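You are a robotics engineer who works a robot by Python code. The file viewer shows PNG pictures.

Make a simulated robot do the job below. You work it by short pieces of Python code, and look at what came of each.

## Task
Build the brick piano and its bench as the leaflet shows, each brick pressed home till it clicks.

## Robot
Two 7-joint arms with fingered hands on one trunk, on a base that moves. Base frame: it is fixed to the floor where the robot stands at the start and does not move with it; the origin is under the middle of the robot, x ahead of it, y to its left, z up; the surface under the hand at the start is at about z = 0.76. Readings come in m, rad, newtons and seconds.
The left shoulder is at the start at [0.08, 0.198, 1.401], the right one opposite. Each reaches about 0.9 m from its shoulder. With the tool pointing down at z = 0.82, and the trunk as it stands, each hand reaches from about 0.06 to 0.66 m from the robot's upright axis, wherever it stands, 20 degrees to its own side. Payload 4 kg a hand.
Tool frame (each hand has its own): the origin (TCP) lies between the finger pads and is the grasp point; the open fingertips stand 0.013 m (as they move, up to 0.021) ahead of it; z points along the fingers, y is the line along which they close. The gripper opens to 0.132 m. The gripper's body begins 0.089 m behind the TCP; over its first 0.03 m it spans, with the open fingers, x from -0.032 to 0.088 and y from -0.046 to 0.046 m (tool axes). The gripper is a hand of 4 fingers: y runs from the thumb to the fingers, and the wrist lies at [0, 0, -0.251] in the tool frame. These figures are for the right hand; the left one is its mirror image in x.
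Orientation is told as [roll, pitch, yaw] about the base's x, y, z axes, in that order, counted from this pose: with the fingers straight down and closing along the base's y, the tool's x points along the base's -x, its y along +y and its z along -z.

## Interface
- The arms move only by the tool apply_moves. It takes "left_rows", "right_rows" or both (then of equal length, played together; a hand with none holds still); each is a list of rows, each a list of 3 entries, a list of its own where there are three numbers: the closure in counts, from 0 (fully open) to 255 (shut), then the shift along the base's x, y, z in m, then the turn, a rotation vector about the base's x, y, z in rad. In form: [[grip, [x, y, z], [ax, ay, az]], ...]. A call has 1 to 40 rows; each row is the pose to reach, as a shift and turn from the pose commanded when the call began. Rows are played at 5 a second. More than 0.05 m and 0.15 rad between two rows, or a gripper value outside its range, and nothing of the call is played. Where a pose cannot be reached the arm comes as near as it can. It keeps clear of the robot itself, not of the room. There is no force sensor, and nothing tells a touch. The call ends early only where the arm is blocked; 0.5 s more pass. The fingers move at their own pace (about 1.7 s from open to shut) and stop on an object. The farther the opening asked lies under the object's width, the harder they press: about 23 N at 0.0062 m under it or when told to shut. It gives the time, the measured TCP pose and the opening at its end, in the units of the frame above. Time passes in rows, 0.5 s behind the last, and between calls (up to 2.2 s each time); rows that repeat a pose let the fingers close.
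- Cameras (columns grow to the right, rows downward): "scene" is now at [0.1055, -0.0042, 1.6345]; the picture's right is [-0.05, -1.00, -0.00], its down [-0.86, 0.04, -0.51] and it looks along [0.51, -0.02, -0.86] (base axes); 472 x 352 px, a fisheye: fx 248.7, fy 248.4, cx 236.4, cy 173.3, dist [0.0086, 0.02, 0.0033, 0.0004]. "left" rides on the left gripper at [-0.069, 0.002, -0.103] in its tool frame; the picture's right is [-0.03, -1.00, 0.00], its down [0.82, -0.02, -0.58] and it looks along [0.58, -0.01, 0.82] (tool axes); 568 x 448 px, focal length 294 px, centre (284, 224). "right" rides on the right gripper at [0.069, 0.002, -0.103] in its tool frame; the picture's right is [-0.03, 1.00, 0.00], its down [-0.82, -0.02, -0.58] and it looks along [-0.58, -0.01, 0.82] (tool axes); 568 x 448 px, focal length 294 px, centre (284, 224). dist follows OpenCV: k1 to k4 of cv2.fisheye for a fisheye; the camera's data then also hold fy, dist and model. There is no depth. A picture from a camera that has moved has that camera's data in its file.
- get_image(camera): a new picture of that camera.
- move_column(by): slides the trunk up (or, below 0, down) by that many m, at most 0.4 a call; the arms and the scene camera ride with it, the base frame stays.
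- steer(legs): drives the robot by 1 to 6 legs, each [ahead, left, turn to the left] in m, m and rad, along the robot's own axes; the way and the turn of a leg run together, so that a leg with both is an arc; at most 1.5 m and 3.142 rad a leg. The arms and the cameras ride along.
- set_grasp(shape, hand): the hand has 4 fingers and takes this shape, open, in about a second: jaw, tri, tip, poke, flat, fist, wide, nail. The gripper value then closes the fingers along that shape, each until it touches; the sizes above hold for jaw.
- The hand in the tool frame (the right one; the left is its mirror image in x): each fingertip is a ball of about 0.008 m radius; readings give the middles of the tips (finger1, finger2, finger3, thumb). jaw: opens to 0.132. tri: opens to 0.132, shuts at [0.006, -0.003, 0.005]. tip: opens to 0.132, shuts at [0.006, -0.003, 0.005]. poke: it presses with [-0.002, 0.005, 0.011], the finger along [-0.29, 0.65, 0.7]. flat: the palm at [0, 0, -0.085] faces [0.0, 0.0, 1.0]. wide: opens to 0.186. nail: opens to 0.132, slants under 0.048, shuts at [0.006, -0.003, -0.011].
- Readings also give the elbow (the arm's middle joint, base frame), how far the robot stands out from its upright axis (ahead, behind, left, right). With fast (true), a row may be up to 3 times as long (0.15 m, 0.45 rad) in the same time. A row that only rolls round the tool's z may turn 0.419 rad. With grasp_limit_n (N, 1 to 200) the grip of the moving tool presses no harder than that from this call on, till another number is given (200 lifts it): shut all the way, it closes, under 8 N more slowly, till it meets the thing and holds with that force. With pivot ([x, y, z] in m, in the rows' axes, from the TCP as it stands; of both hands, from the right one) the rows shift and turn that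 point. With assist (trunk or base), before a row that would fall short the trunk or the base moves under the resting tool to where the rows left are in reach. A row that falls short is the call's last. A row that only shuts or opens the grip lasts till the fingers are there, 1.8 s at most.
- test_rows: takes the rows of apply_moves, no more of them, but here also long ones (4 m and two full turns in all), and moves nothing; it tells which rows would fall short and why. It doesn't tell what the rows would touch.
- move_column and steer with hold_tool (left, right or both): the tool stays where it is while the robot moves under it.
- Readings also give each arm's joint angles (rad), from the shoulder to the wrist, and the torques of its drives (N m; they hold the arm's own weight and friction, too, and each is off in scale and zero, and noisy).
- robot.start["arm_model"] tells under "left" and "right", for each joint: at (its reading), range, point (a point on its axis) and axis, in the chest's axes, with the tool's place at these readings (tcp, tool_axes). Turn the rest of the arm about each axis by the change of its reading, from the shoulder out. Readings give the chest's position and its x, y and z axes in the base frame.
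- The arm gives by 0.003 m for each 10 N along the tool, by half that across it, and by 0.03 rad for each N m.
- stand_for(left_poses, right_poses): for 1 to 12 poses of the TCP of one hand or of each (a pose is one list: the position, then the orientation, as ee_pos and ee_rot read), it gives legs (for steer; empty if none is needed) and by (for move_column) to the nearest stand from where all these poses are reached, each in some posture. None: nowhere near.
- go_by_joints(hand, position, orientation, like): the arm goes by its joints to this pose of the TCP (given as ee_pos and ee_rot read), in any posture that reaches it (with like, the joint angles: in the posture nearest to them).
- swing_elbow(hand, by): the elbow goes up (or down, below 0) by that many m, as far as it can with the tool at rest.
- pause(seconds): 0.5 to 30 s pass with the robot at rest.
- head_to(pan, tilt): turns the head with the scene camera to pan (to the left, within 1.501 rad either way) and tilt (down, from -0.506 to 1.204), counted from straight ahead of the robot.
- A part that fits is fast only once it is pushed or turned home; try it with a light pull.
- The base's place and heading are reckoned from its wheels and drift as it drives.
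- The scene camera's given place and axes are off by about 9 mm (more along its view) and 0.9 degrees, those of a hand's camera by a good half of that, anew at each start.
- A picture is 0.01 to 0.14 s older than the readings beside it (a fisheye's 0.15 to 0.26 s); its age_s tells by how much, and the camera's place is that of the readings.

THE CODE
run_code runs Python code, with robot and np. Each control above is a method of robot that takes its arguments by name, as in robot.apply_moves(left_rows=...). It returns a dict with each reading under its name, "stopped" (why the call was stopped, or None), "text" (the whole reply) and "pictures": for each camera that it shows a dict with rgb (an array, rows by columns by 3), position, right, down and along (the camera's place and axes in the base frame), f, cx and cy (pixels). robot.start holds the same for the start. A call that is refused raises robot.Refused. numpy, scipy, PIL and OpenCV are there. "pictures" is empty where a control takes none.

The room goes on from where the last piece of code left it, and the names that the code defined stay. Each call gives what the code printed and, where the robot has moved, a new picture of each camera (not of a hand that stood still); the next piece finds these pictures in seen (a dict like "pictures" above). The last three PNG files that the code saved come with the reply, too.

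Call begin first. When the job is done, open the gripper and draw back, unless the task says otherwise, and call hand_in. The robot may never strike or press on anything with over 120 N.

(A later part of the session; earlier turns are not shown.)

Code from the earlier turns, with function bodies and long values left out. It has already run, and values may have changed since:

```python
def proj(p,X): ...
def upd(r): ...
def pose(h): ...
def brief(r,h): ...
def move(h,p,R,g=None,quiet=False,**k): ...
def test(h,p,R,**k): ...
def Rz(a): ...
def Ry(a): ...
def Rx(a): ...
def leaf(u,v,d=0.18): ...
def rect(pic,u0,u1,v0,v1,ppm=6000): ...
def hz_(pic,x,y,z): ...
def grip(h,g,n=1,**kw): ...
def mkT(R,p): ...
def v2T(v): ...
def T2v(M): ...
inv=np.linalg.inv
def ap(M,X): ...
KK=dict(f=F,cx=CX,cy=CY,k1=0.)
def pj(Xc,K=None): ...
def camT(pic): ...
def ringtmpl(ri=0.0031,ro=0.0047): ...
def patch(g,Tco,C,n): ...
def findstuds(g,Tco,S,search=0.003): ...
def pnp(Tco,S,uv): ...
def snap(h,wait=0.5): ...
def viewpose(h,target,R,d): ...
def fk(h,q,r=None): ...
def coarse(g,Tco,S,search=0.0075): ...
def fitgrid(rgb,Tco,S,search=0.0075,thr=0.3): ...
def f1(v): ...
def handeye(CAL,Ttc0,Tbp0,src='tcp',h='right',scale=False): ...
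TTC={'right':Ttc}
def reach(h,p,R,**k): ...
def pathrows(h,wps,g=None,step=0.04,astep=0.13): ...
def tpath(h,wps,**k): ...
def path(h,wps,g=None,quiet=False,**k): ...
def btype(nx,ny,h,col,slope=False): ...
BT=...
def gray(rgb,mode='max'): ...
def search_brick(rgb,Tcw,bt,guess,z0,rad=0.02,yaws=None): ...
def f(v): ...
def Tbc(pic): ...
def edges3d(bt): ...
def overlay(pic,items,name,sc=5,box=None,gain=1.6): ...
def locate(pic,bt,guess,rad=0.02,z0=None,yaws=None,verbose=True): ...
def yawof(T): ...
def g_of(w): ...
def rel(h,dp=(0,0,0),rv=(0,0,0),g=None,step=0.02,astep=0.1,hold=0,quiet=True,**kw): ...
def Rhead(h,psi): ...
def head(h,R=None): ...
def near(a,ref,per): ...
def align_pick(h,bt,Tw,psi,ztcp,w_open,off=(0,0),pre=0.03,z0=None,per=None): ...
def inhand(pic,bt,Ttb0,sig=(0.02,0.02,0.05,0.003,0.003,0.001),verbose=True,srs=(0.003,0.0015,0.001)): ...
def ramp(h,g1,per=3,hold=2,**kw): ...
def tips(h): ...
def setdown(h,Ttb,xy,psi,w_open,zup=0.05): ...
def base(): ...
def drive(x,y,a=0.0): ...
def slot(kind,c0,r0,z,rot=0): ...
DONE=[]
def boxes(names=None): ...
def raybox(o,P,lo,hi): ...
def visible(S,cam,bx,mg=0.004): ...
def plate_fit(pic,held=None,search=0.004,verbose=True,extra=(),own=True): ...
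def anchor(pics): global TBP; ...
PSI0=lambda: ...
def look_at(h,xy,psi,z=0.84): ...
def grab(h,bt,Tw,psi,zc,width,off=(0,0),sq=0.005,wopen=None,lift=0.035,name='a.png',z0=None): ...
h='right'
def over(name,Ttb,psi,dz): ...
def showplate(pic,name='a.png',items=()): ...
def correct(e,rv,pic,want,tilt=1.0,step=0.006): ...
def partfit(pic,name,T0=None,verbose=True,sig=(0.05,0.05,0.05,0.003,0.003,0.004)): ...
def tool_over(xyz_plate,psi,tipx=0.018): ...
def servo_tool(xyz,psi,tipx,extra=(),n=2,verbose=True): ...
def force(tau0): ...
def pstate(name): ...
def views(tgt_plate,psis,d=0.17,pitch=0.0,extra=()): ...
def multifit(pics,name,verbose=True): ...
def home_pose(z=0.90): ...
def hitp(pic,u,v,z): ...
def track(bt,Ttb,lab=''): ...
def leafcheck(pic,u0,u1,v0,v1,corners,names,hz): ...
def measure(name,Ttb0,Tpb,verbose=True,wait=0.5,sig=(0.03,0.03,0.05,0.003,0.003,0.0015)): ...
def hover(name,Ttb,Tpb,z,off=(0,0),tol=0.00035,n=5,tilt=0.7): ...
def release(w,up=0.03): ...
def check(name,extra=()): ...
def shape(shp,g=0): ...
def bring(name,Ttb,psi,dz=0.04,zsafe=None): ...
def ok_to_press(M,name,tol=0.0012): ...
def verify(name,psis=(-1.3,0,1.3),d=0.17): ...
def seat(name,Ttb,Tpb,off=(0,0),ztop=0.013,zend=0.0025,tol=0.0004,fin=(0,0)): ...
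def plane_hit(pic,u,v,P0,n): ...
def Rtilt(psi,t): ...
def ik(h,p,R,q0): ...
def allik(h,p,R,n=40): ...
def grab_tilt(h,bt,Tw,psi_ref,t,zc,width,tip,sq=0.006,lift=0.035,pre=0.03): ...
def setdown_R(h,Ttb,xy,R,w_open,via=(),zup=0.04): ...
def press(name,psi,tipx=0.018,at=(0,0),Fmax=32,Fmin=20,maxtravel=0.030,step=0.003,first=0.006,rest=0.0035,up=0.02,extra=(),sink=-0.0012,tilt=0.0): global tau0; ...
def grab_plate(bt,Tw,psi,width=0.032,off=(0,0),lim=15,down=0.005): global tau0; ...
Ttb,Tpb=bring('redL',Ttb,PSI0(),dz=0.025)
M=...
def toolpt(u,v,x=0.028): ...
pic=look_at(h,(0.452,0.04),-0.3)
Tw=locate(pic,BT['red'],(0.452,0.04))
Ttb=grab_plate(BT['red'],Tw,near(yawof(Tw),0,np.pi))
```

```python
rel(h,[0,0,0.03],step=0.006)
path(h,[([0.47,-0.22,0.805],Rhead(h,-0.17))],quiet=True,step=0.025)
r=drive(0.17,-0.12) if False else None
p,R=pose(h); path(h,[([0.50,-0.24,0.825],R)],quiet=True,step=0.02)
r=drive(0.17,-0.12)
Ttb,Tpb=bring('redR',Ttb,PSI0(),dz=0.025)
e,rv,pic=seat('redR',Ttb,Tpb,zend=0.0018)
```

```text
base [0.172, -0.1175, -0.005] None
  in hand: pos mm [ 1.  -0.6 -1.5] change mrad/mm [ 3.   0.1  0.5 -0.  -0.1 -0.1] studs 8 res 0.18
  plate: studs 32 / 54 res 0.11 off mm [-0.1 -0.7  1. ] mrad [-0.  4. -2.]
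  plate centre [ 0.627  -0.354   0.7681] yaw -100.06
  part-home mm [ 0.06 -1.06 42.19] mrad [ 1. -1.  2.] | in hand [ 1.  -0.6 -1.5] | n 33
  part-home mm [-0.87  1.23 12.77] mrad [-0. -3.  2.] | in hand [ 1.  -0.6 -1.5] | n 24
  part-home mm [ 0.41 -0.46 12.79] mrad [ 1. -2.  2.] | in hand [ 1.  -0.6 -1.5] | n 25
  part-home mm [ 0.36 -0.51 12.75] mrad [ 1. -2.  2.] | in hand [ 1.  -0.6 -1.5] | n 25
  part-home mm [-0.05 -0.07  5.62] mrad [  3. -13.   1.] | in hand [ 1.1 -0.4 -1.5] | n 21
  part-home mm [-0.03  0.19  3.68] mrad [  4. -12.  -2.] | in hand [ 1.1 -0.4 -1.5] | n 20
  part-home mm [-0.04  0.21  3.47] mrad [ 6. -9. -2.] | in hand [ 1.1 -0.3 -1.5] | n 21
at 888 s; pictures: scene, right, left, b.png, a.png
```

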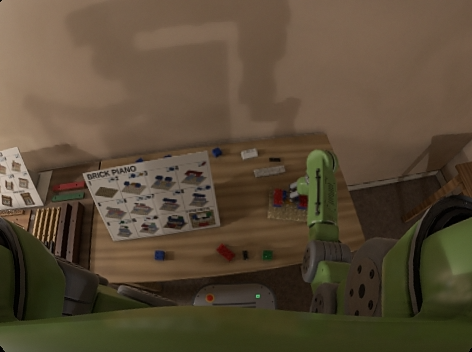

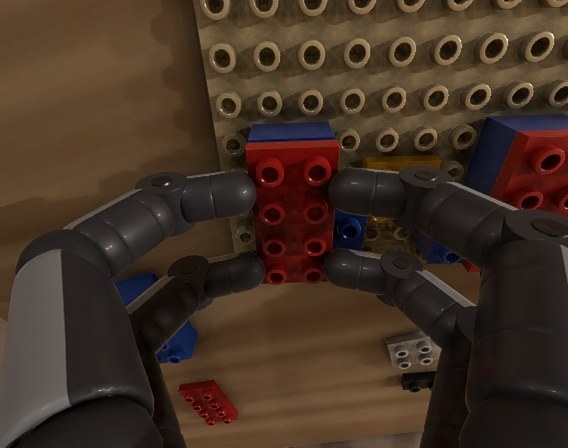

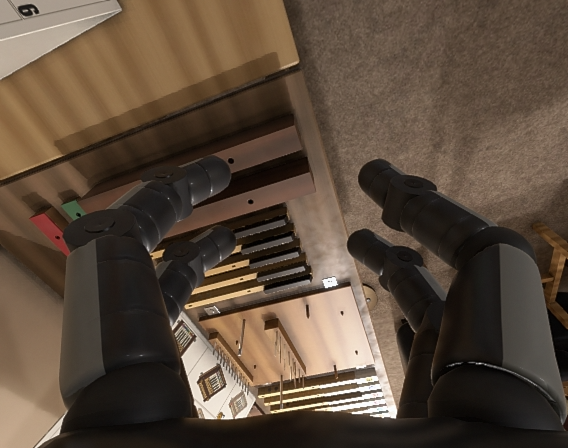

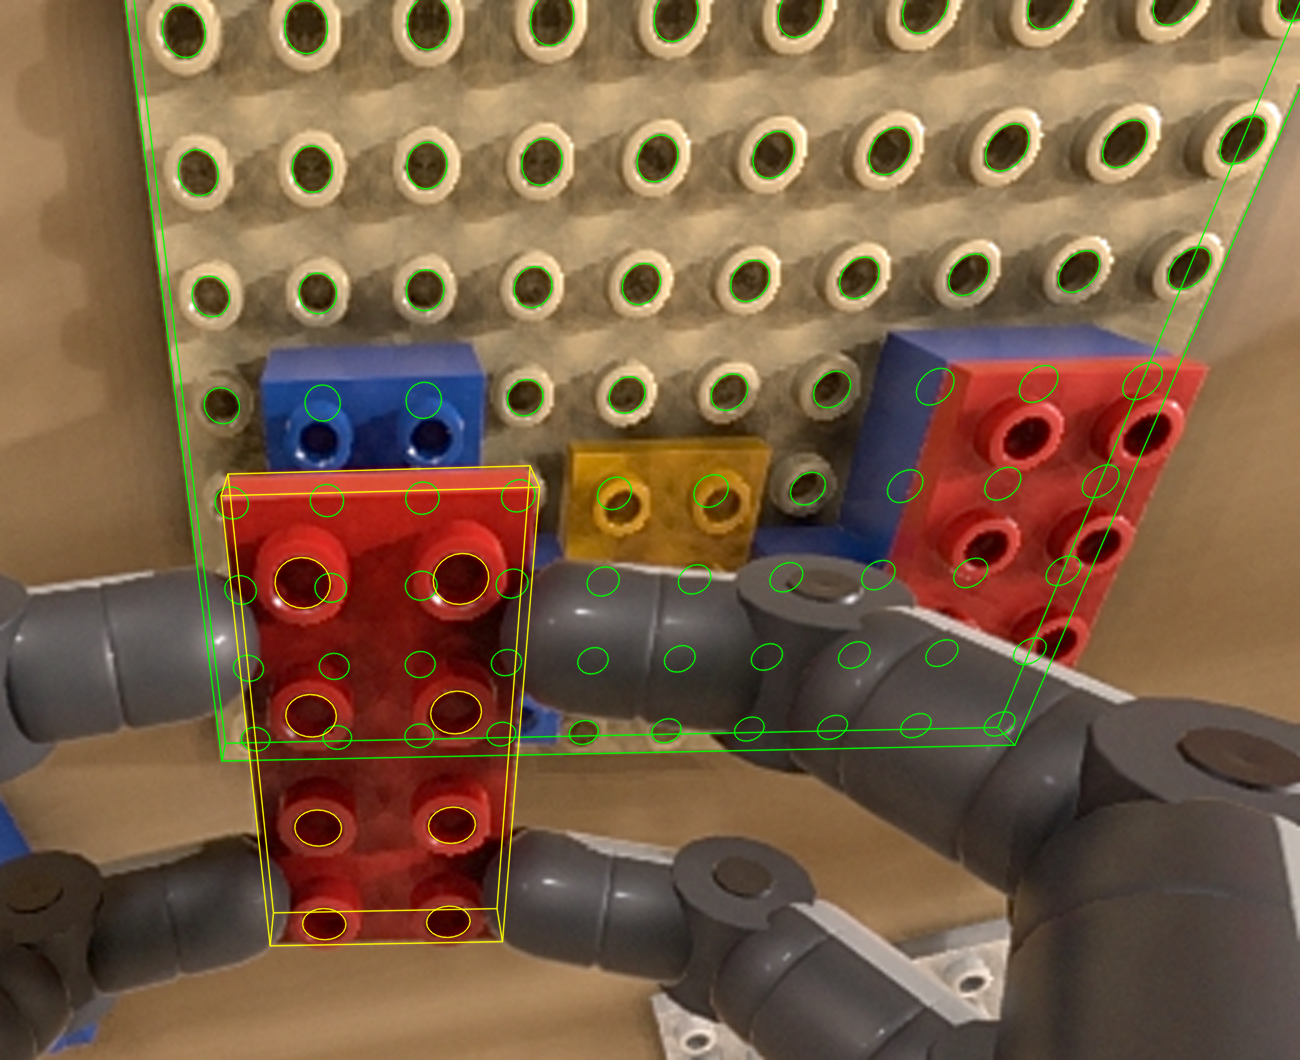

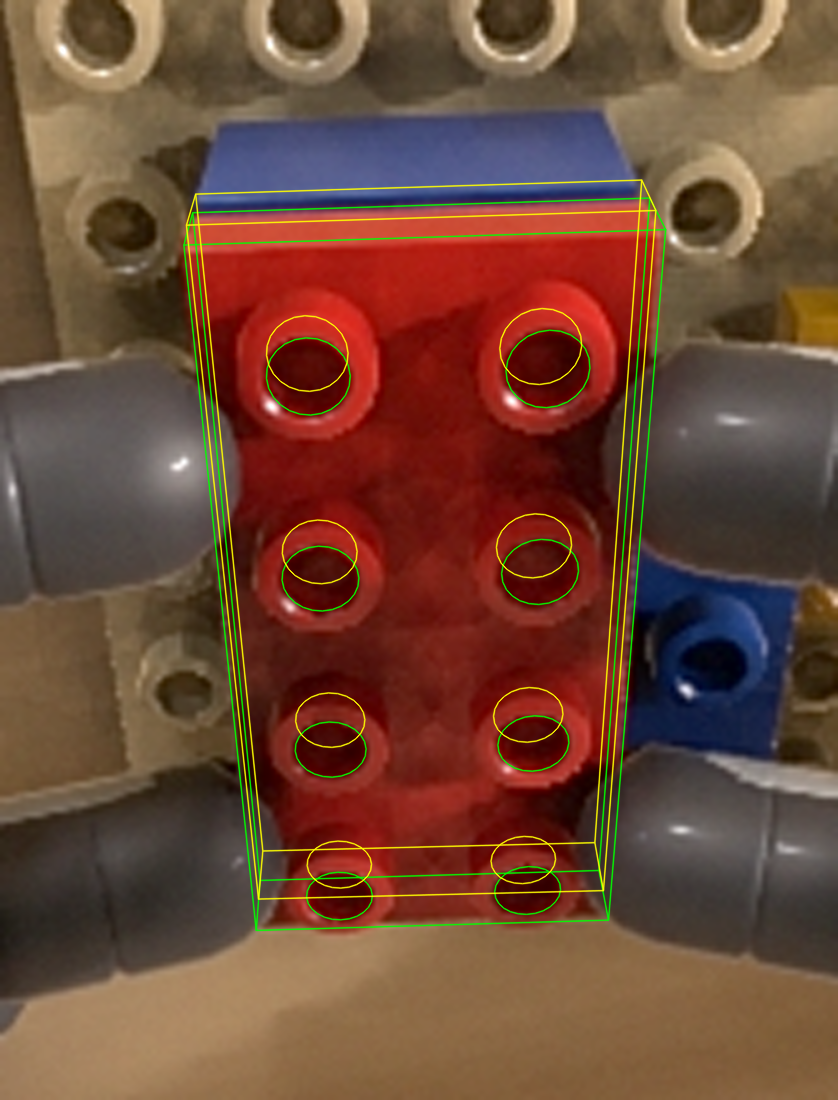

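```python
release(0.044,up=0.035); M,pic=check('redR')
if ok_to_press(M,'redR',0.0012):
    rel(h,[0,0,0.015]); shape('jaw',255); pic=press('redR',PSI0(),tipx=0,at=(0,-0.001)); grip(h,g_of(0.08),2); V,M=verify('redR',(0,1.3,-1.3))
```

```text
redR vs home mm [-0.09  0.29  2.9 ] mrad [ 8. -7. -0.] studs 8
   stud offsets: lateral max 0.21, z 2.65..3.15
    6:(-0.3 -0.7 3.0) 7N | 9:(-0.3 -0.7 2.7) 10N | 12:(-0.4 -0.6 2.3) 13N | 15:(-0.3 -0.6 -0.4) 13N | 18:(-0.2 -0.6 -0.5) 17N | 21:(-0.1 -0.6 -0.5) 22N | 24:(-0.0 -0.5 -0.7) 26N | 27:(0.3 -0.5 -0.9) 31N | 30:(0.5 -0.5 -1.0) 34N
redR vs home mm [-0.13  0.05  0.02] mrad [-0.  4. -2.] stud z -0.01 0.05 res 0.07 n [8, 8, 8]
  plate centre [ 0.6289 -0.3549  0.7671] yaw -100.33
at 925 s; pictures: scene, right, a.png
```

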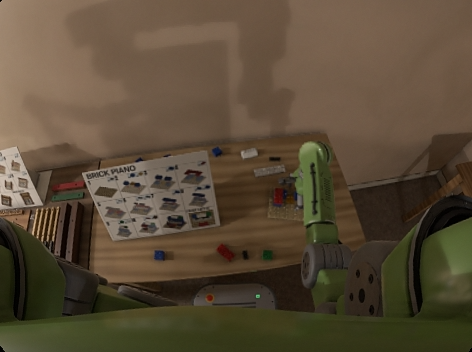

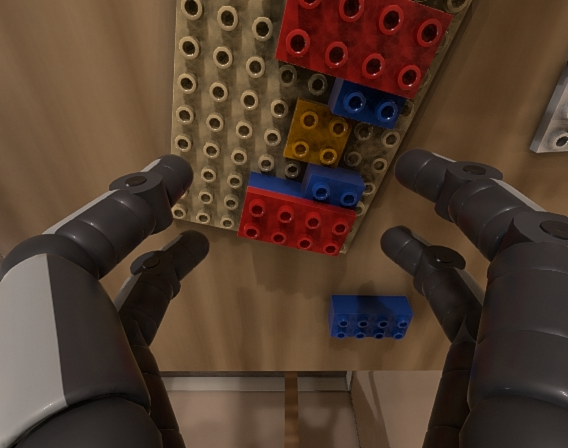

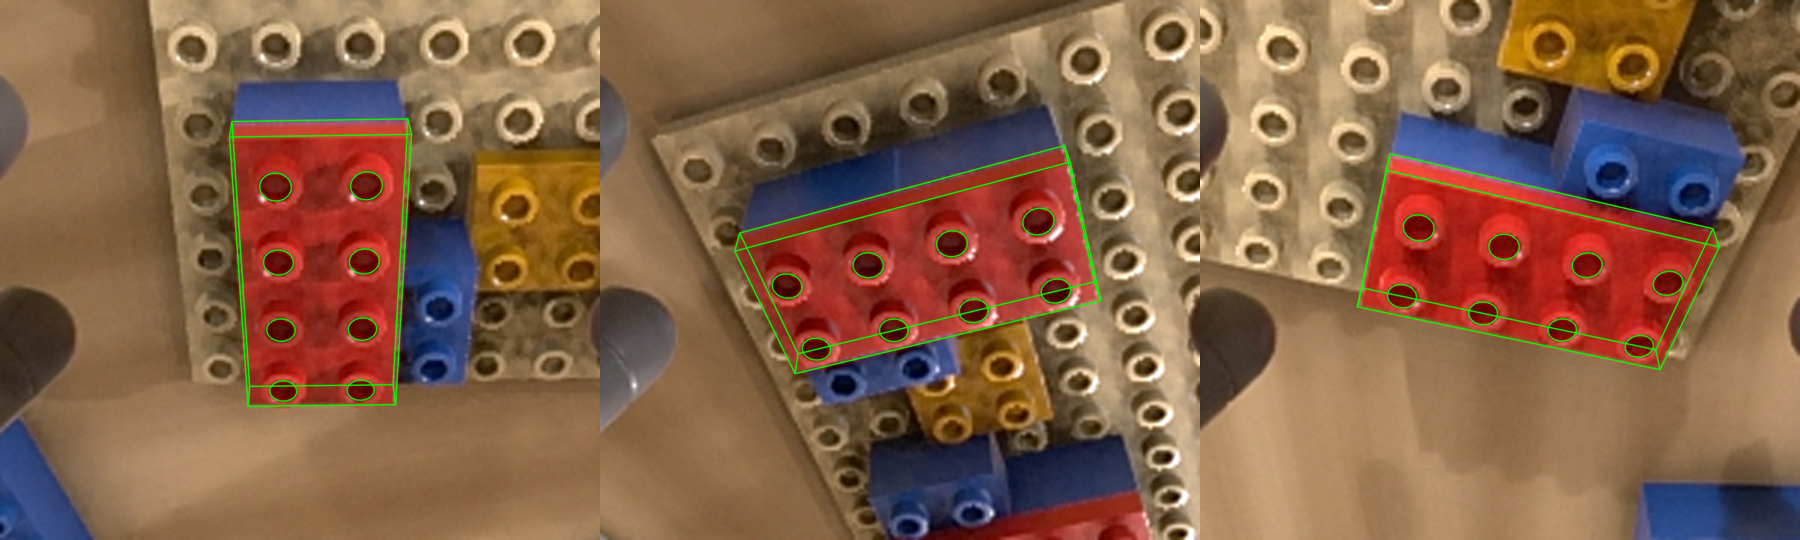

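```python
DONE.append('redR')
home_pose()
r=drive(0.31,-0.16)
shape('nail',g_of(0.044))
pic=look_at(h,(0.84,-0.512),0.15); Tw=locate(pic,BT['red'],(0.84,-0.512))
Ttb=grab_plate(BT['red'],Tw,near(yawof(Tw),0,np.pi),off=(-0.001,0))
```

```text
base [0.3088, -0.1603, 0.004] None
  found [ 0.8354 -0.5167] yaw 2.3 score 0.59 studs 8 / 8 res 0.08
  found [ 0.8355 -0.5183] yaw 2.4 score 0.62 studs 8 / 8 res 0.13
  corr mm [  1.5   1.4 -17.7] mrad [ 6.  1. -9.]
  found [ 0.8358 -0.5171] yaw 2.1 score 0.6 studs 8 / 8 res 0.2
  corr mm [-0.1 -0.6 -0.9] mrad [-3. -2.  7.]
down in hand [ 0.5 -0.4 -3.4] tilt [-3.  5.] over table -0.6 F 5.4 tips y [ 28.9  30.7 -29.5 -29.7] z [-10.2 -11.3 -11.3 -11.1]
shut in hand [ 0.6 -0.6 -4.2] tilt [-0.  2.] over table -0.3 F 4.8 tips y [ 20.2  19.5 -20.9 -22.2] z [-12.1 -11.7 -12.6 -12.1]
lift in hand [ 0.5 -0.5 -2.5] tilt [-5. -1.] over table -0.0 F 2.5 tips y [ 19.6  19.5 -20.9 -21.7] z [-12.4 -11.7 -12.6 -10.6]
lift in hand [ 0.6 -0.5 -2.5] tilt [-5. -4.] over table 1.4 F -0.2 tips y [ 19.6  19.5 -19.8 -21.7] z [-12.4 -11.7 -12.1 -10.6]
lift in hand [ 0.5 -0.4 -2.4] tilt [-6. -3.] over table 2.7 F -0.1 tips y [ 19.6  19.5 -19.8 -21.7] z [-12.4 -11.7 -12.1 -10.6]
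lift in hand [ 0.5 -0.4 -2.4] tilt [-7.  1.] over table 4.8 F 0.4 tips y [ 19.6  19.5 -19.8 -21.7] z [-12.4 -11.7 -12.1 -10.6]
hold in hand [ 0.5 -0.4 -2.4] tilt [-5.  2.] over table 5.9 F 0.1 tips y [ 19.6  19.5 -19.8 -21.7] z [-12.4 -11.7 -12.1 -10.6]
hold in hand [ 0.5 -0.4 -2.4] tilt [-7.  1.] over table 4.9 F -0.1 tips y [ 19.6  19.5 -19.8 -21.7] z [-12.4 -11.7 -12.1 -10.6]
hold in hand [ 0.5 -0.4 -2.4] tilt [-7.  2.] over table 7.0 F -0.1 tips y [ 19.6  19.5 -19.8 -21.7] z [-12.4 -11.7 -12.1 -10.6]
at 954 s; pictures: scene, right, left, a.png
```

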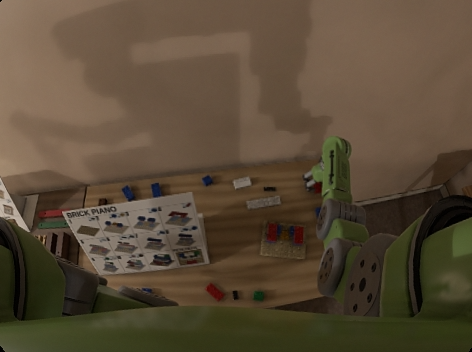

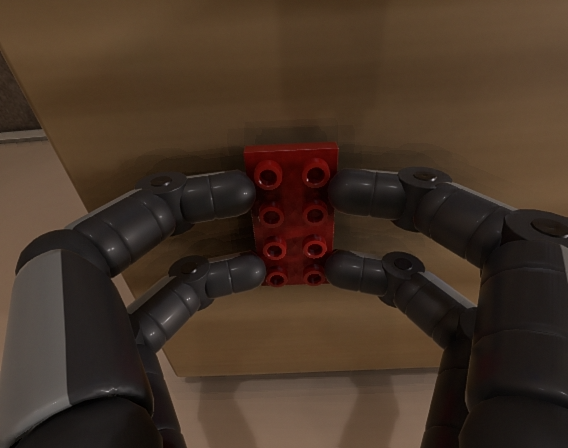

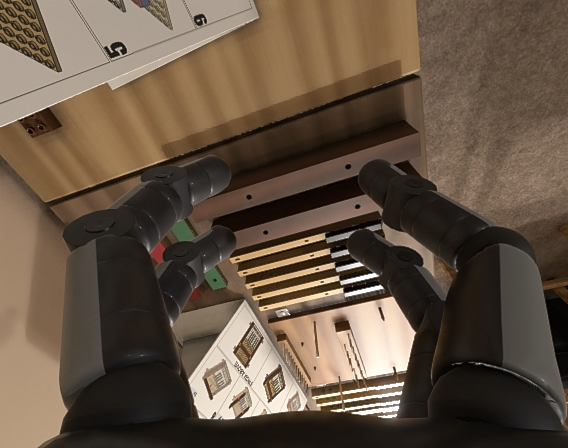

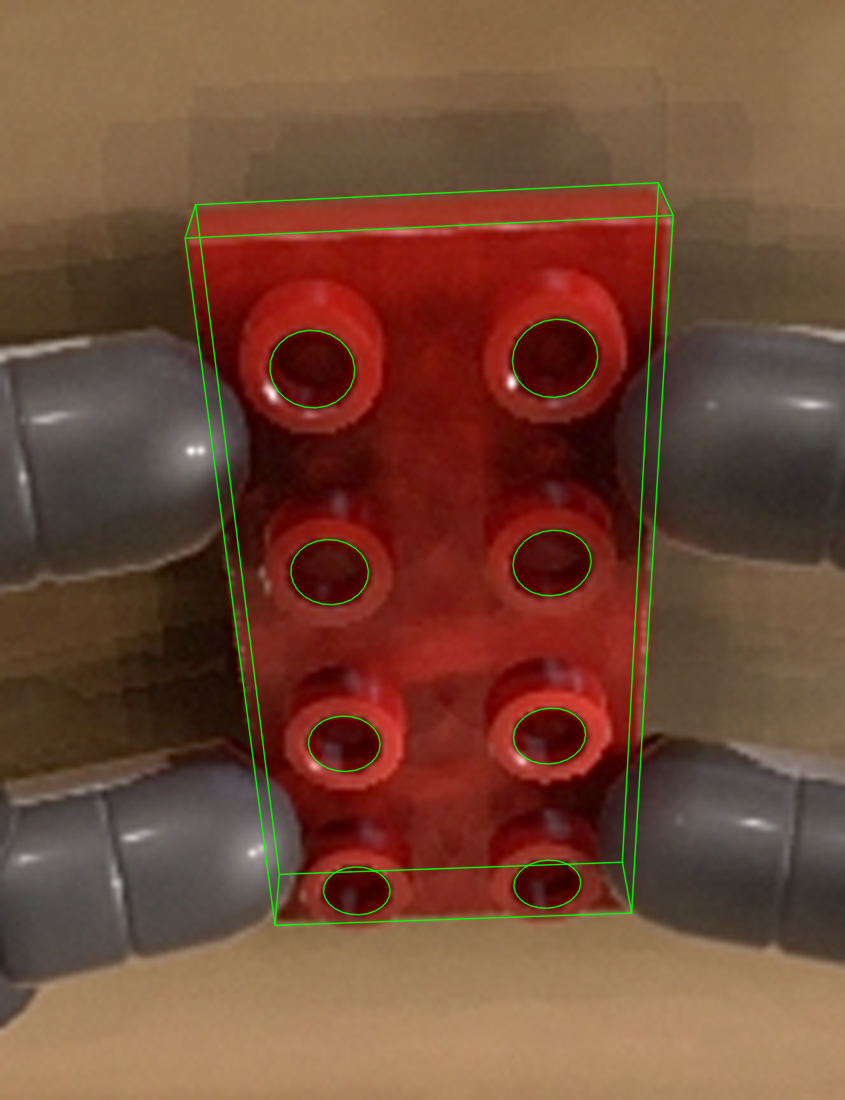

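```python
rel(h,[0,0,0.03],step=0.006); rel(h,[-0.03,0.04,0.025],step=0.012)
r=drive(0.19,-0.11)
Ttb,Tpb=bring('redM',Ttb,PSI0()-np.pi/2,dz=0.025)
e,rv,pic=hover('redM',Ttb,Tpb,0.013,tol=0.0008,n=2)
e,rv,pic=hover('redM',Ttb,Tpb,0.0076,tol=0.00025,n=8)
rel(h,[0,0,0.0055-e[2]]); e,rv,pic=measure('redM',Ttb,Tpb)
overlay(pic,[(inv(TTC['right'])@pic['Ttb'],BT['red']),(pic['Tcp']@Tpb,BT['red'])],'a.png',6);
```

```text
base [0.1962, -0.1091, -0.002] None
  in hand: pos mm [ 0.8 -0.7 -2. ] change mrad/mm [-1.2 12.4 -0.1 -0.2 -0.4 -0.4] studs 8 res 0.09
  plate: studs 28 / 49 res 0.12 off mm [ 1.6 -0.   0.3] mrad [-2. -1. -4.]
  plate centre [ 0.6286 -0.3565  0.7675] yaw -100.55
  part-home mm [-1.25 -0.46 40.12] mrad [-6. 10.  4.] | in hand [ 0.8 -0.7 -2. ] | n 28
  part-home mm [ 0.54 -0.75 13.77] mrad [ 6. -1. -4.] | in hand [ 0.7 -0.7 -2. ] | n 22
  part-home mm [ 0.58 -0.92 13.89] mrad [ 6. -1. -4.] | in hand [ 0.7 -0.7 -2. ] | n 22
  part-home mm [ 0.19 -0.05  7.25] mrad [ 4. -2.  5.] | in hand [ 0.7 -0.7 -2. ] | n 23
  part-home mm [0.4  0.79 4.79] mrad [ 4. -2.  5.] | in hand [ 0.7 -0.7 -2. ] | n 26
at 969 s; pictures: scene, right, left, b.png, a.png
```

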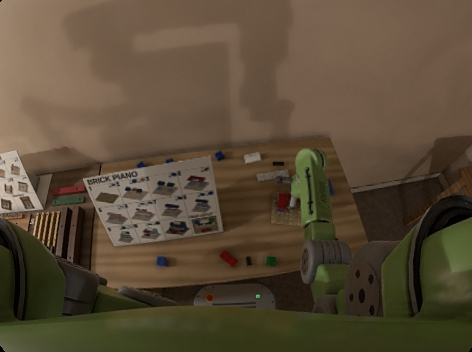

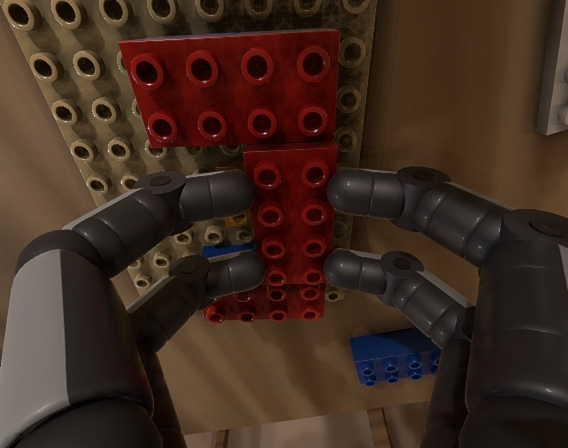

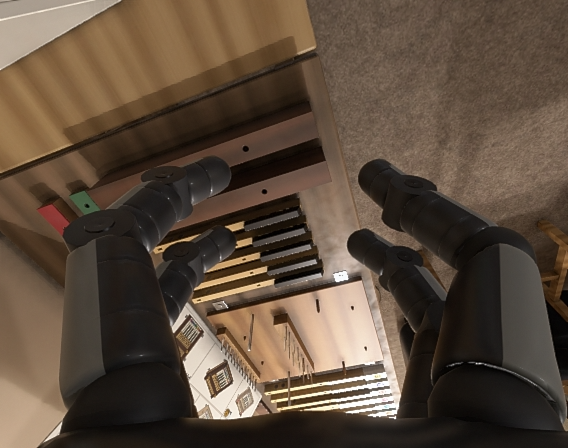

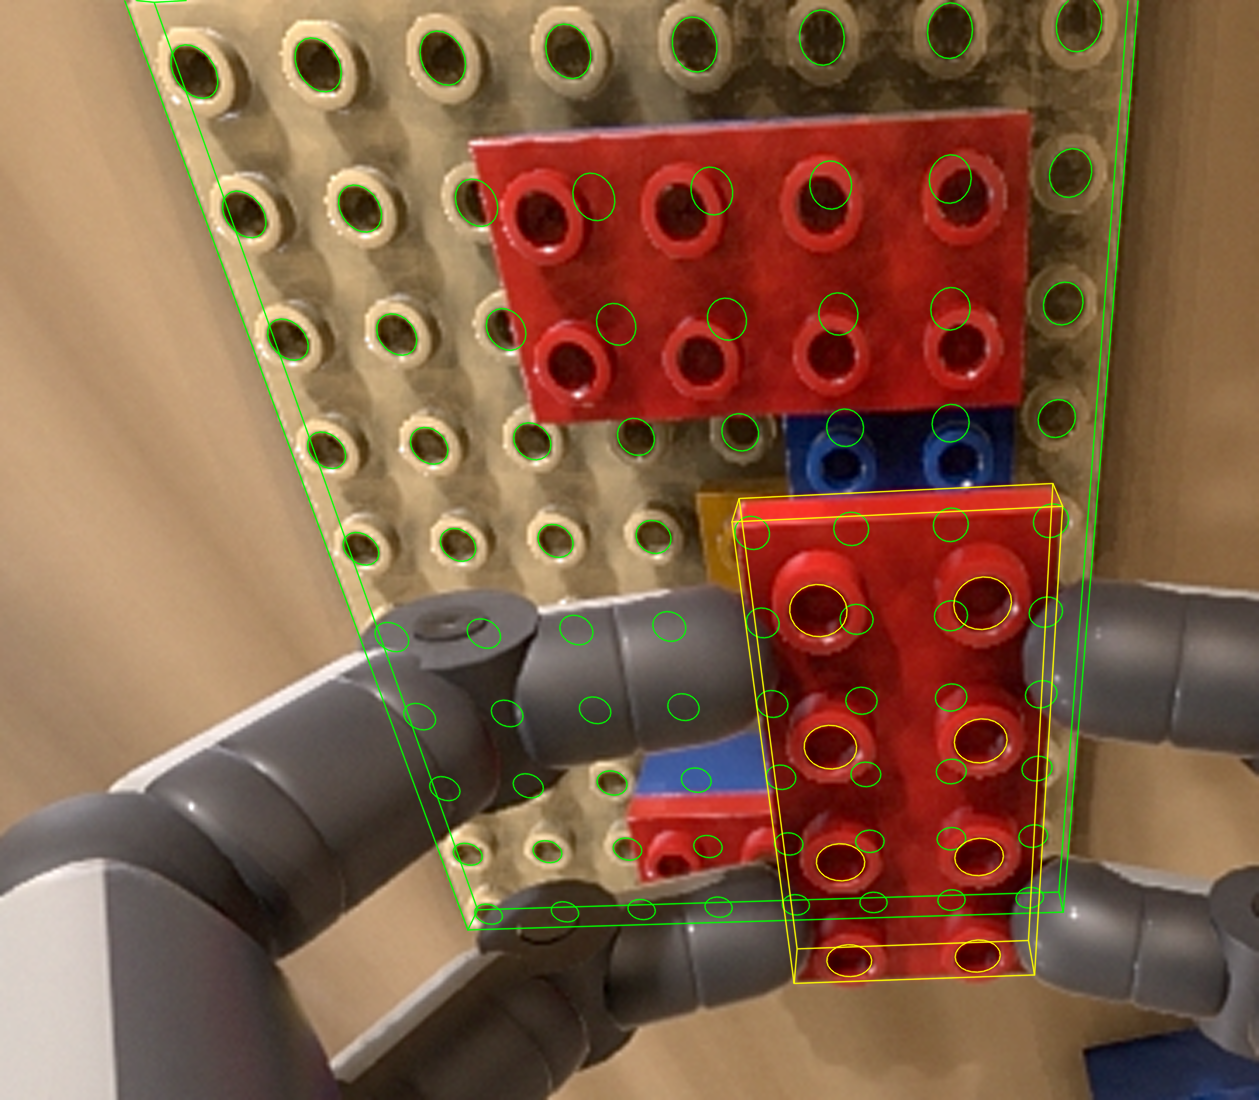

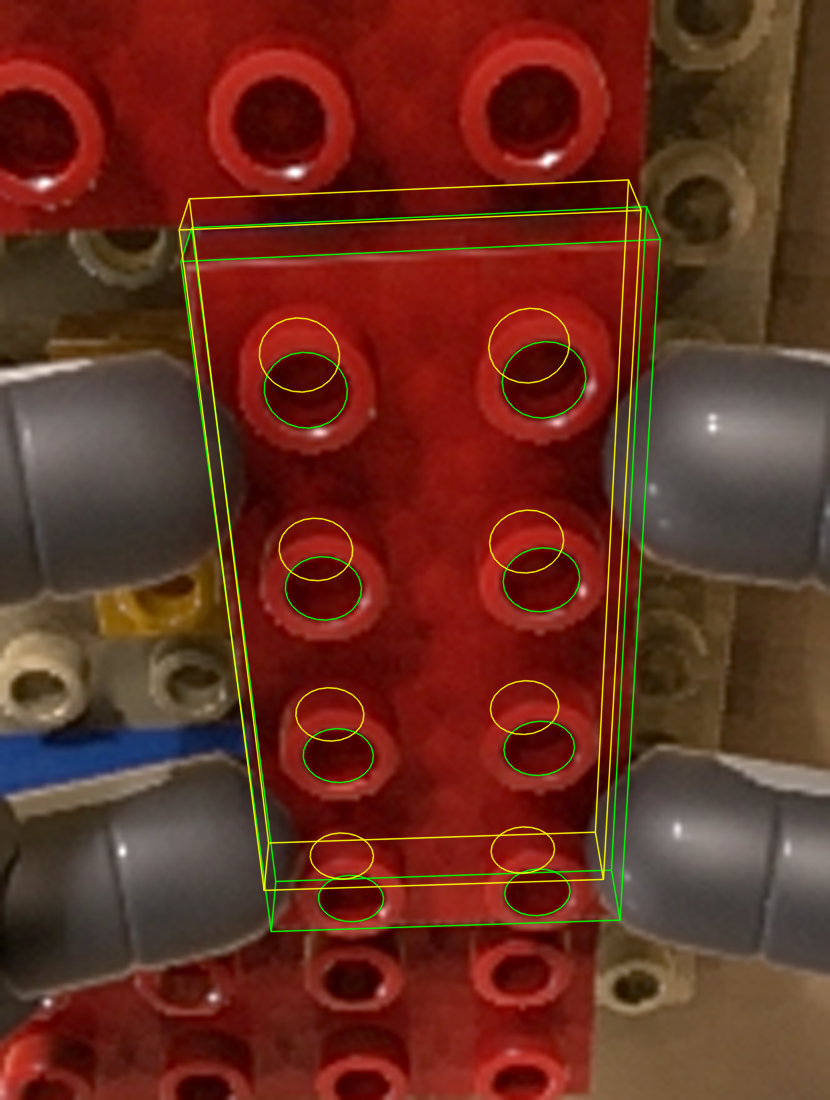

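```python
e,rv,pic=hover('redM',Ttb,Tpb,0.005,off=(0.0002,0),tol=0.0004,n=4)
correct(e,rv,pic,[0.0001,0,0.0036],tilt=0); e,rv,pic=measure('redM',Ttb,Tpb)
rel(h,[0,0,-0.0015]); e,rv,pic=measure('redM',Ttb,Tpb)
if np.abs(e[:2]).max()<0.0007 and e[2]<0.0042:
    release(0.044,up=0.035); M,pic=check('redM')
    if ok_to_press(M,'redM',0.0012):
        rel(h,[0,0,0.015]); shape('jaw',255); pic=press('redM',PSI0()-np.pi/2,tipx=0,at=(0,-0.001),sink=-0.0004,Fmin=22); grip(h,g_of(0.08),2); V,M=verify('redM',(-1.3,0,1.3))
```

```text
part-home mm [-0.09  0.47  4.3 ] mrad [ 4. -3.  5.] | in hand [ 0.7 -0.7 -2. ] | n 26
  part-home mm [0.47 0.21 5.08] mrad [ 3. -2. -3.] | in hand [ 0.7 -0.7 -2. ] | n 24
  part-home mm [0.06 0.02 3.68] mrad [ 5. -4.  1.] | in hand [ 0.8 -0.7 -2. ] | n 26
  part-home mm [0.04 0.05 3.36] mrad [ 9. -4.  0.] | in hand [ 0.8 -0.8 -2.1] | n 24
   redM vs home mm [0.14 0.   3.07] mrad [ 7. -7.  0.] studs 8
   stud offsets: lateral max 0.08, z 2.86..3.29
    6:(0.1 0.4 2.8) 5N | 9:(0.1 0.5 0.7) 6N | 12:(0.1 0.4 -0.2) 9N | 15:(0.1 0.5 -0.3) 12N | 18:(0.1 1.2 -0.7) 17N | 21:(0.1 1.2 -0.9) 21N | 24:(0.1 1.4 -0.9) 25N
redM vs home mm [0.05 0.03 0.1 ] mrad [ 3. -0. -0.] stud z 0.08 0.13 res 0.07 n [8, 8, 8]
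  plate centre [ 0.6292 -0.3562  0.7667] yaw -101.01
at 1004 s; pictures: scene, right, a.png
```

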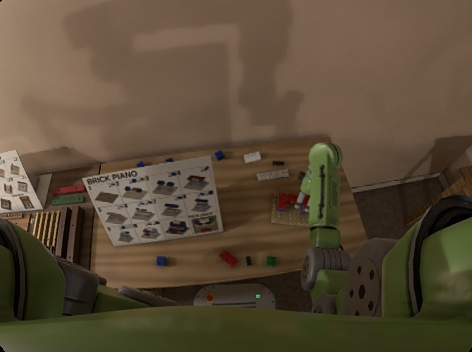

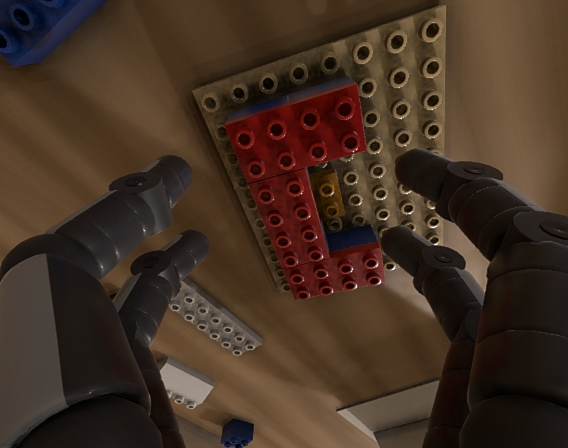

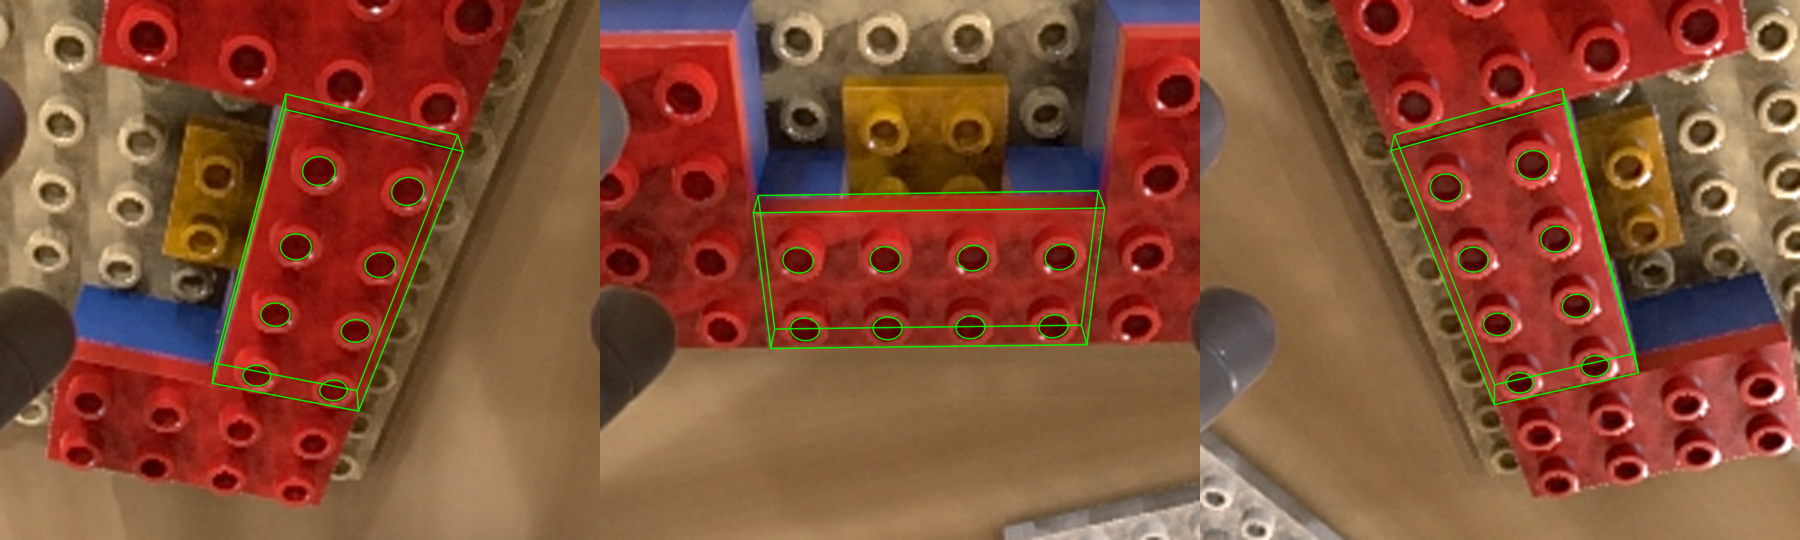

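```python
DONE.append('redM')
home_pose()
r=drive(0.26,-0.11)
shape('nail',g_of(0.042))
pic=look_at(h,(0.785,-0.285),np.radians(100)); Tw=locate(pic,BT['white'],(0.785,-0.285)); Tk=locate(pic,BT['k13'],(0.84,-0.315))
print('k13 in white frame',(inv(Tw)@Tk)[:3,3]*1000)
overlay(pic,[(inv(Tbc(pic))@Tw,BT['white']),(inv(Tbc(pic))@Tk,BT['k13'])],'a.png',5);
```

```text
base [0.2574, -0.1108, -0.003] None
  found [ 0.7797 -0.296 ] yaw 97.2 score 0.68 studs 16 / 16 res 0.09
  found [ 0.8355 -0.3248] yaw 85.5 score 0.58 studs 3 / 3 res 0.03
k13 in white frame [-35.65781957 -51.7161899    0.        ]
at 1016 s; pictures: scene, right, left, a.png
```

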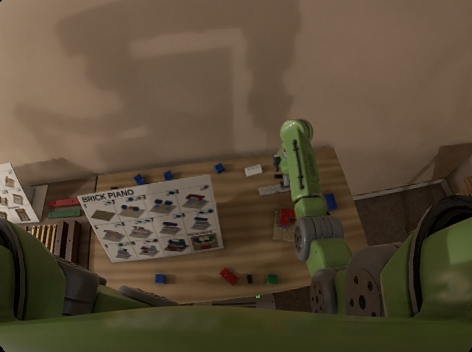

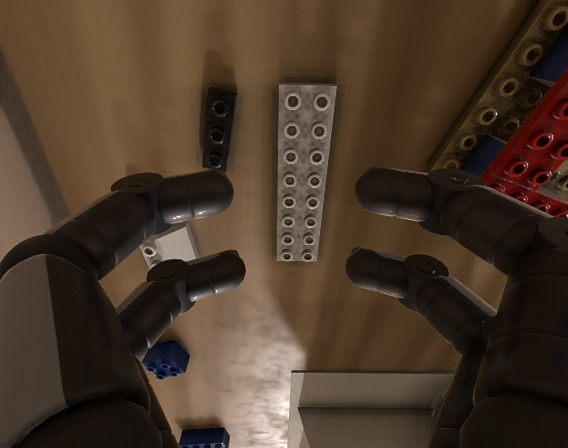

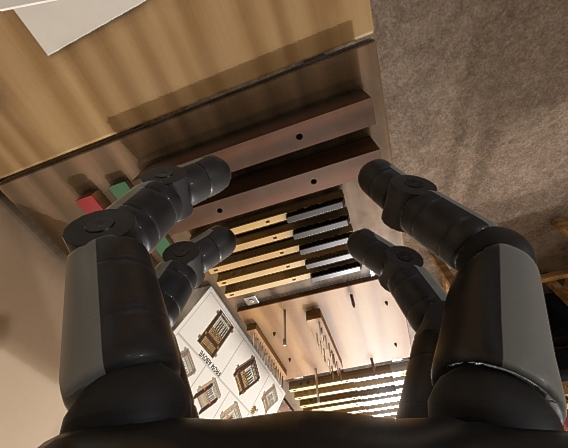

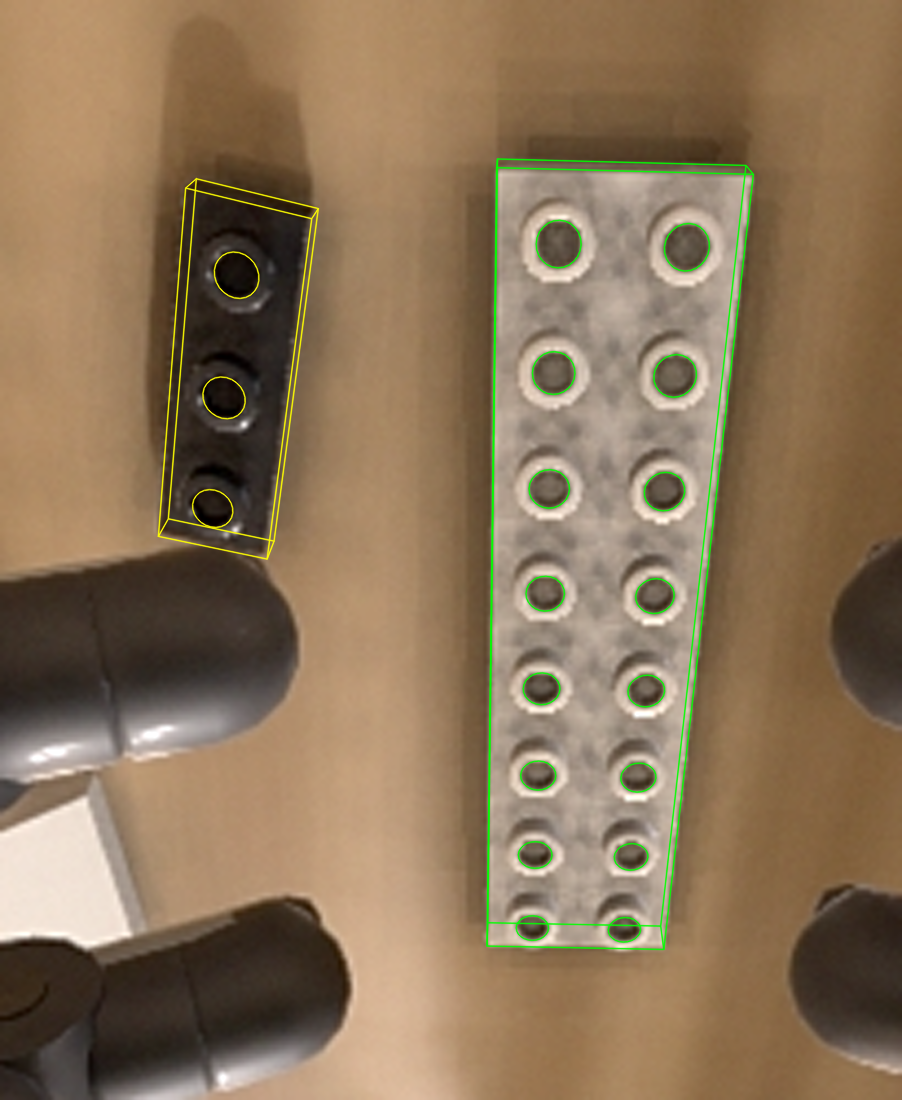

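```python
Ttb=grab_plate(BT['white'],Tw,np.radians(97),width=0.030,off=(0.003,0))
```

```text
found [ 0.7801 -0.2951] yaw 97.3 score 0.69 studs 16 / 16 res 0.14
  corr mm [ -0.4  -0.8 -22.9] mrad [ 0. -1.  2.]
  found [ 0.7795 -0.2956] yaw 97.4 score 0.67 studs 16 / 16 res 0.41
  corr mm [-0.9  1.1 -1.2] mrad [ 2. 11.  4.]
down in hand [ 2.9  2.  -1.2] tilt [2. 0.] over table 0.2 F 7.4 tips y [ 28.9  28.5 -29.3 -28.3] z [-10.5 -11.5 -10.6 -10.7]
shut in hand [ 3.8 -0.3 -5.3] tilt [ 3. -1.] over table 0.9 F 3.7 tips y [ 20.   21.2 -21.2 -22.3] z [-12.6 -12.3 -11.8 -12.1]
lift in hand [ 3.8 -0.5 -5. ] tilt [ 1. -2.] over table 0.9 F 1.2 tips y [ 20.   21.2 -21.2 -22.3] z [-12.6 -12.3 -11.8 -12.1]
lift in hand [ 3.9 -1.  -4.2] tilt [ 2. -1.] over table -0.2 F -3.0 tips y [ 20.   19.9 -22.5 -22.4] z [-12.6 -12.2 -11.4 -10.5]
lift in hand [ 3.9 -1.1 -3.8] tilt [33.  4.] over table 0.5 F -4.4 tips y [ 19.2  19.9 -22.5 -22.4] z [-11.7 -12.2 -11.4 -10.5]
lift in hand [ 3.9 -1.2 -3.1] tilt [79. 12.] over table 1.9 F -7.5 tips y [ 19.2  19.9 -22.5 -21.8] z [-11.7 -12.2 -11.4 -10.8]
hold in hand [ 3.9 -0.9 -2.9] tilt [68.  7.] over table 1.8 F -7.0 tips y [ 19.2  19.9 -22.5 -21.8] z [-11.7 -12.2 -11.4 -10.8]
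hold in hand [ 3.9 -0.9 -2.9] tilt [68.  7.] over table 3.7 F -7.1 tips y [ 19.2  19.9 -22.5 -21.8] z [-11.7 -12.2 -11.4 -10.8]
hold in hand [ 3.9 -0.9 -2.9] tilt [69.  8.] over table 2.4 F -7.7 tips y [ 19.2  19.9 -22.5 -21.8] z [-11.7 -12.2 -11.4 -10.8]
at 1035 s; pictures: scene, right, a.png
```

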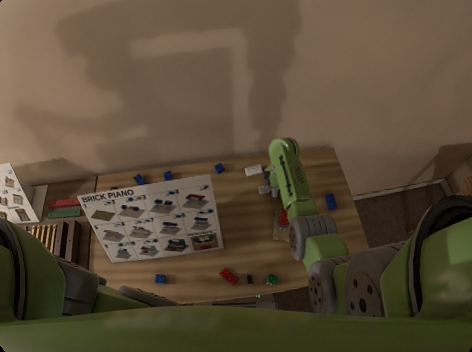

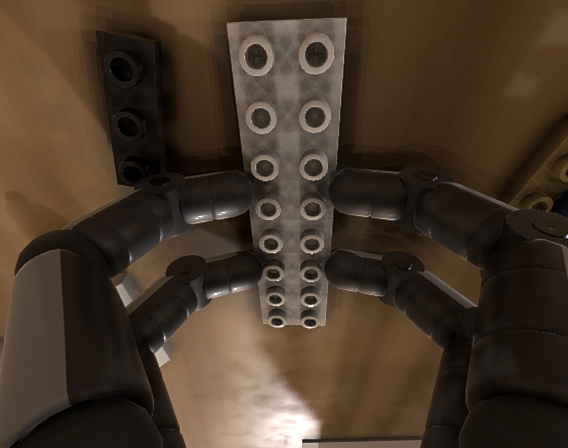

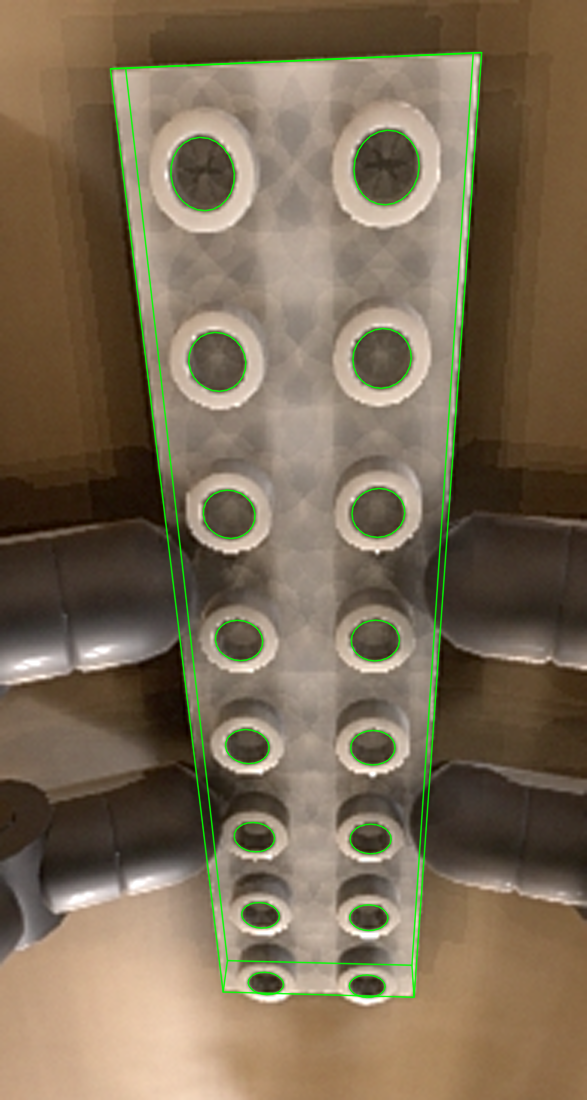

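```python
rel(h,[0,0,0.012],step=0.004); Ttb,pic=track(BT['white'],Ttb,'up'); Tk=locate(pic,BT['k13'],Tk[:2,3],rad=0.008)
rel(h,[0,0,0.03],step=0.008); Ttb,pic=track(BT['white'],Ttb,'up')
Ttb,Tpb=bring('keys',Ttb,PSI0()+np.pi/2,dz=0.025)
e,rv,pic=hover('keys',Ttb,Tpb,0.022,tol=0.001,n=2,tilt=1.0); Ttb=pic['Ttb']
e,rv,pic=seat('keys',Ttb,Tpb,zend=0.002)
```

```text
up in hand [ 3.9 -0.8 -2.9] tilt [56.  3.] over table 15.9 F -7.4 tips y [ 20.8  19.9 -22.5 -21.8] z [-12.  -12.2 -11.4 -10.8]
  found [ 0.84   -0.3267] yaw 85.3 score 0.44 studs 3 / 3 res 0.42
up in hand [ 3.9 -0.8 -2.8] tilt [52.  1.] over table 46.5 F -7.1 tips y [ 20.2  19.9 -22.5 -21.8] z [-11.7 -12.2 -11.4 -10.8]
  in hand: pos mm [ 3.9 -0.7 -2.6] change mrad/mm [ 2.5 -1.3 -0.2 -0.   0.1 -0.2] studs 16 res 0.06
  plate: studs 16 / 34 res 0.09 off mm [0.1 0.6 0.6] mrad [ 3. -1. -4.]
  plate centre [ 0.6297 -0.3564  0.7673] yaw -101.22
  part-home mm [ 1.65  1.69 31.97] mrad [-50.  -0.   4.] | in hand [ 3.9 -0.7 -2.6] | n 16
  part-home mm [-0.14 -0.34 22.35] mrad [ 5.  6. -1.] | in hand [ 3.9 -0.7 -2.5] | n 15
  part-home mm [-0.12 -0.34 22.35] mrad [ 5.  6. -1.] | in hand [ 3.9 -0.7 -2.5] | n 15
  part-home mm [-0.73 -0.18 13.72] mrad [2. 3. 1.] | in hand [ 3.9 -0.7 -2.5] | n 14
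  part-home mm [ 0.72 -0.03 12.72] mrad [-3. -2.  0.] | in hand [ 3.9 -0.7 -2.5] | n 14
  part-home mm [-0.13  0.11 13.02] mrad [-1. -2.  1.] | in hand [ 3.9 -0.7 -2.5] | n 14
  part-home mm [-0.12  0.1  13.  ] mrad [-2. -2.  1.] | in hand [ 3.9 -0.7 -2.5] | n 14
  part-home mm [-0.2   0.59  4.75] mrad [ 4. -4.  0.] | in hand [ 3.9 -0.7 -2.5] | n 13
  part-home mm [-0.67 -0.17  5.8 ] mrad [1. 3. 0.] | in hand [ 3.9 -0.6 -2.5] | n 17
  part-home mm [0.6  0.55 5.52] mrad [3. 3. 1.] | in hand [ 3.9 -0.7 -2.5] | n 13
  part-home mm [0.15 0.07 5.32] mrad [ 4. -6.  0.] | in hand [ 3.9 -0.7 -2.4] | n 13
  part-home mm [-0.13 -0.2   3.95] mrad [ 5. -5. -4.] | in hand [ 3.9 -0.7 -2.4] | n 13
  part-home mm [-0.14  0.02  3.46] mrad [ 6. -2. -0.] | in hand [ 3.9 -0.7 -2.4] | n 13
at 1055 s; pictures: scene, right, b.png, a.png
```

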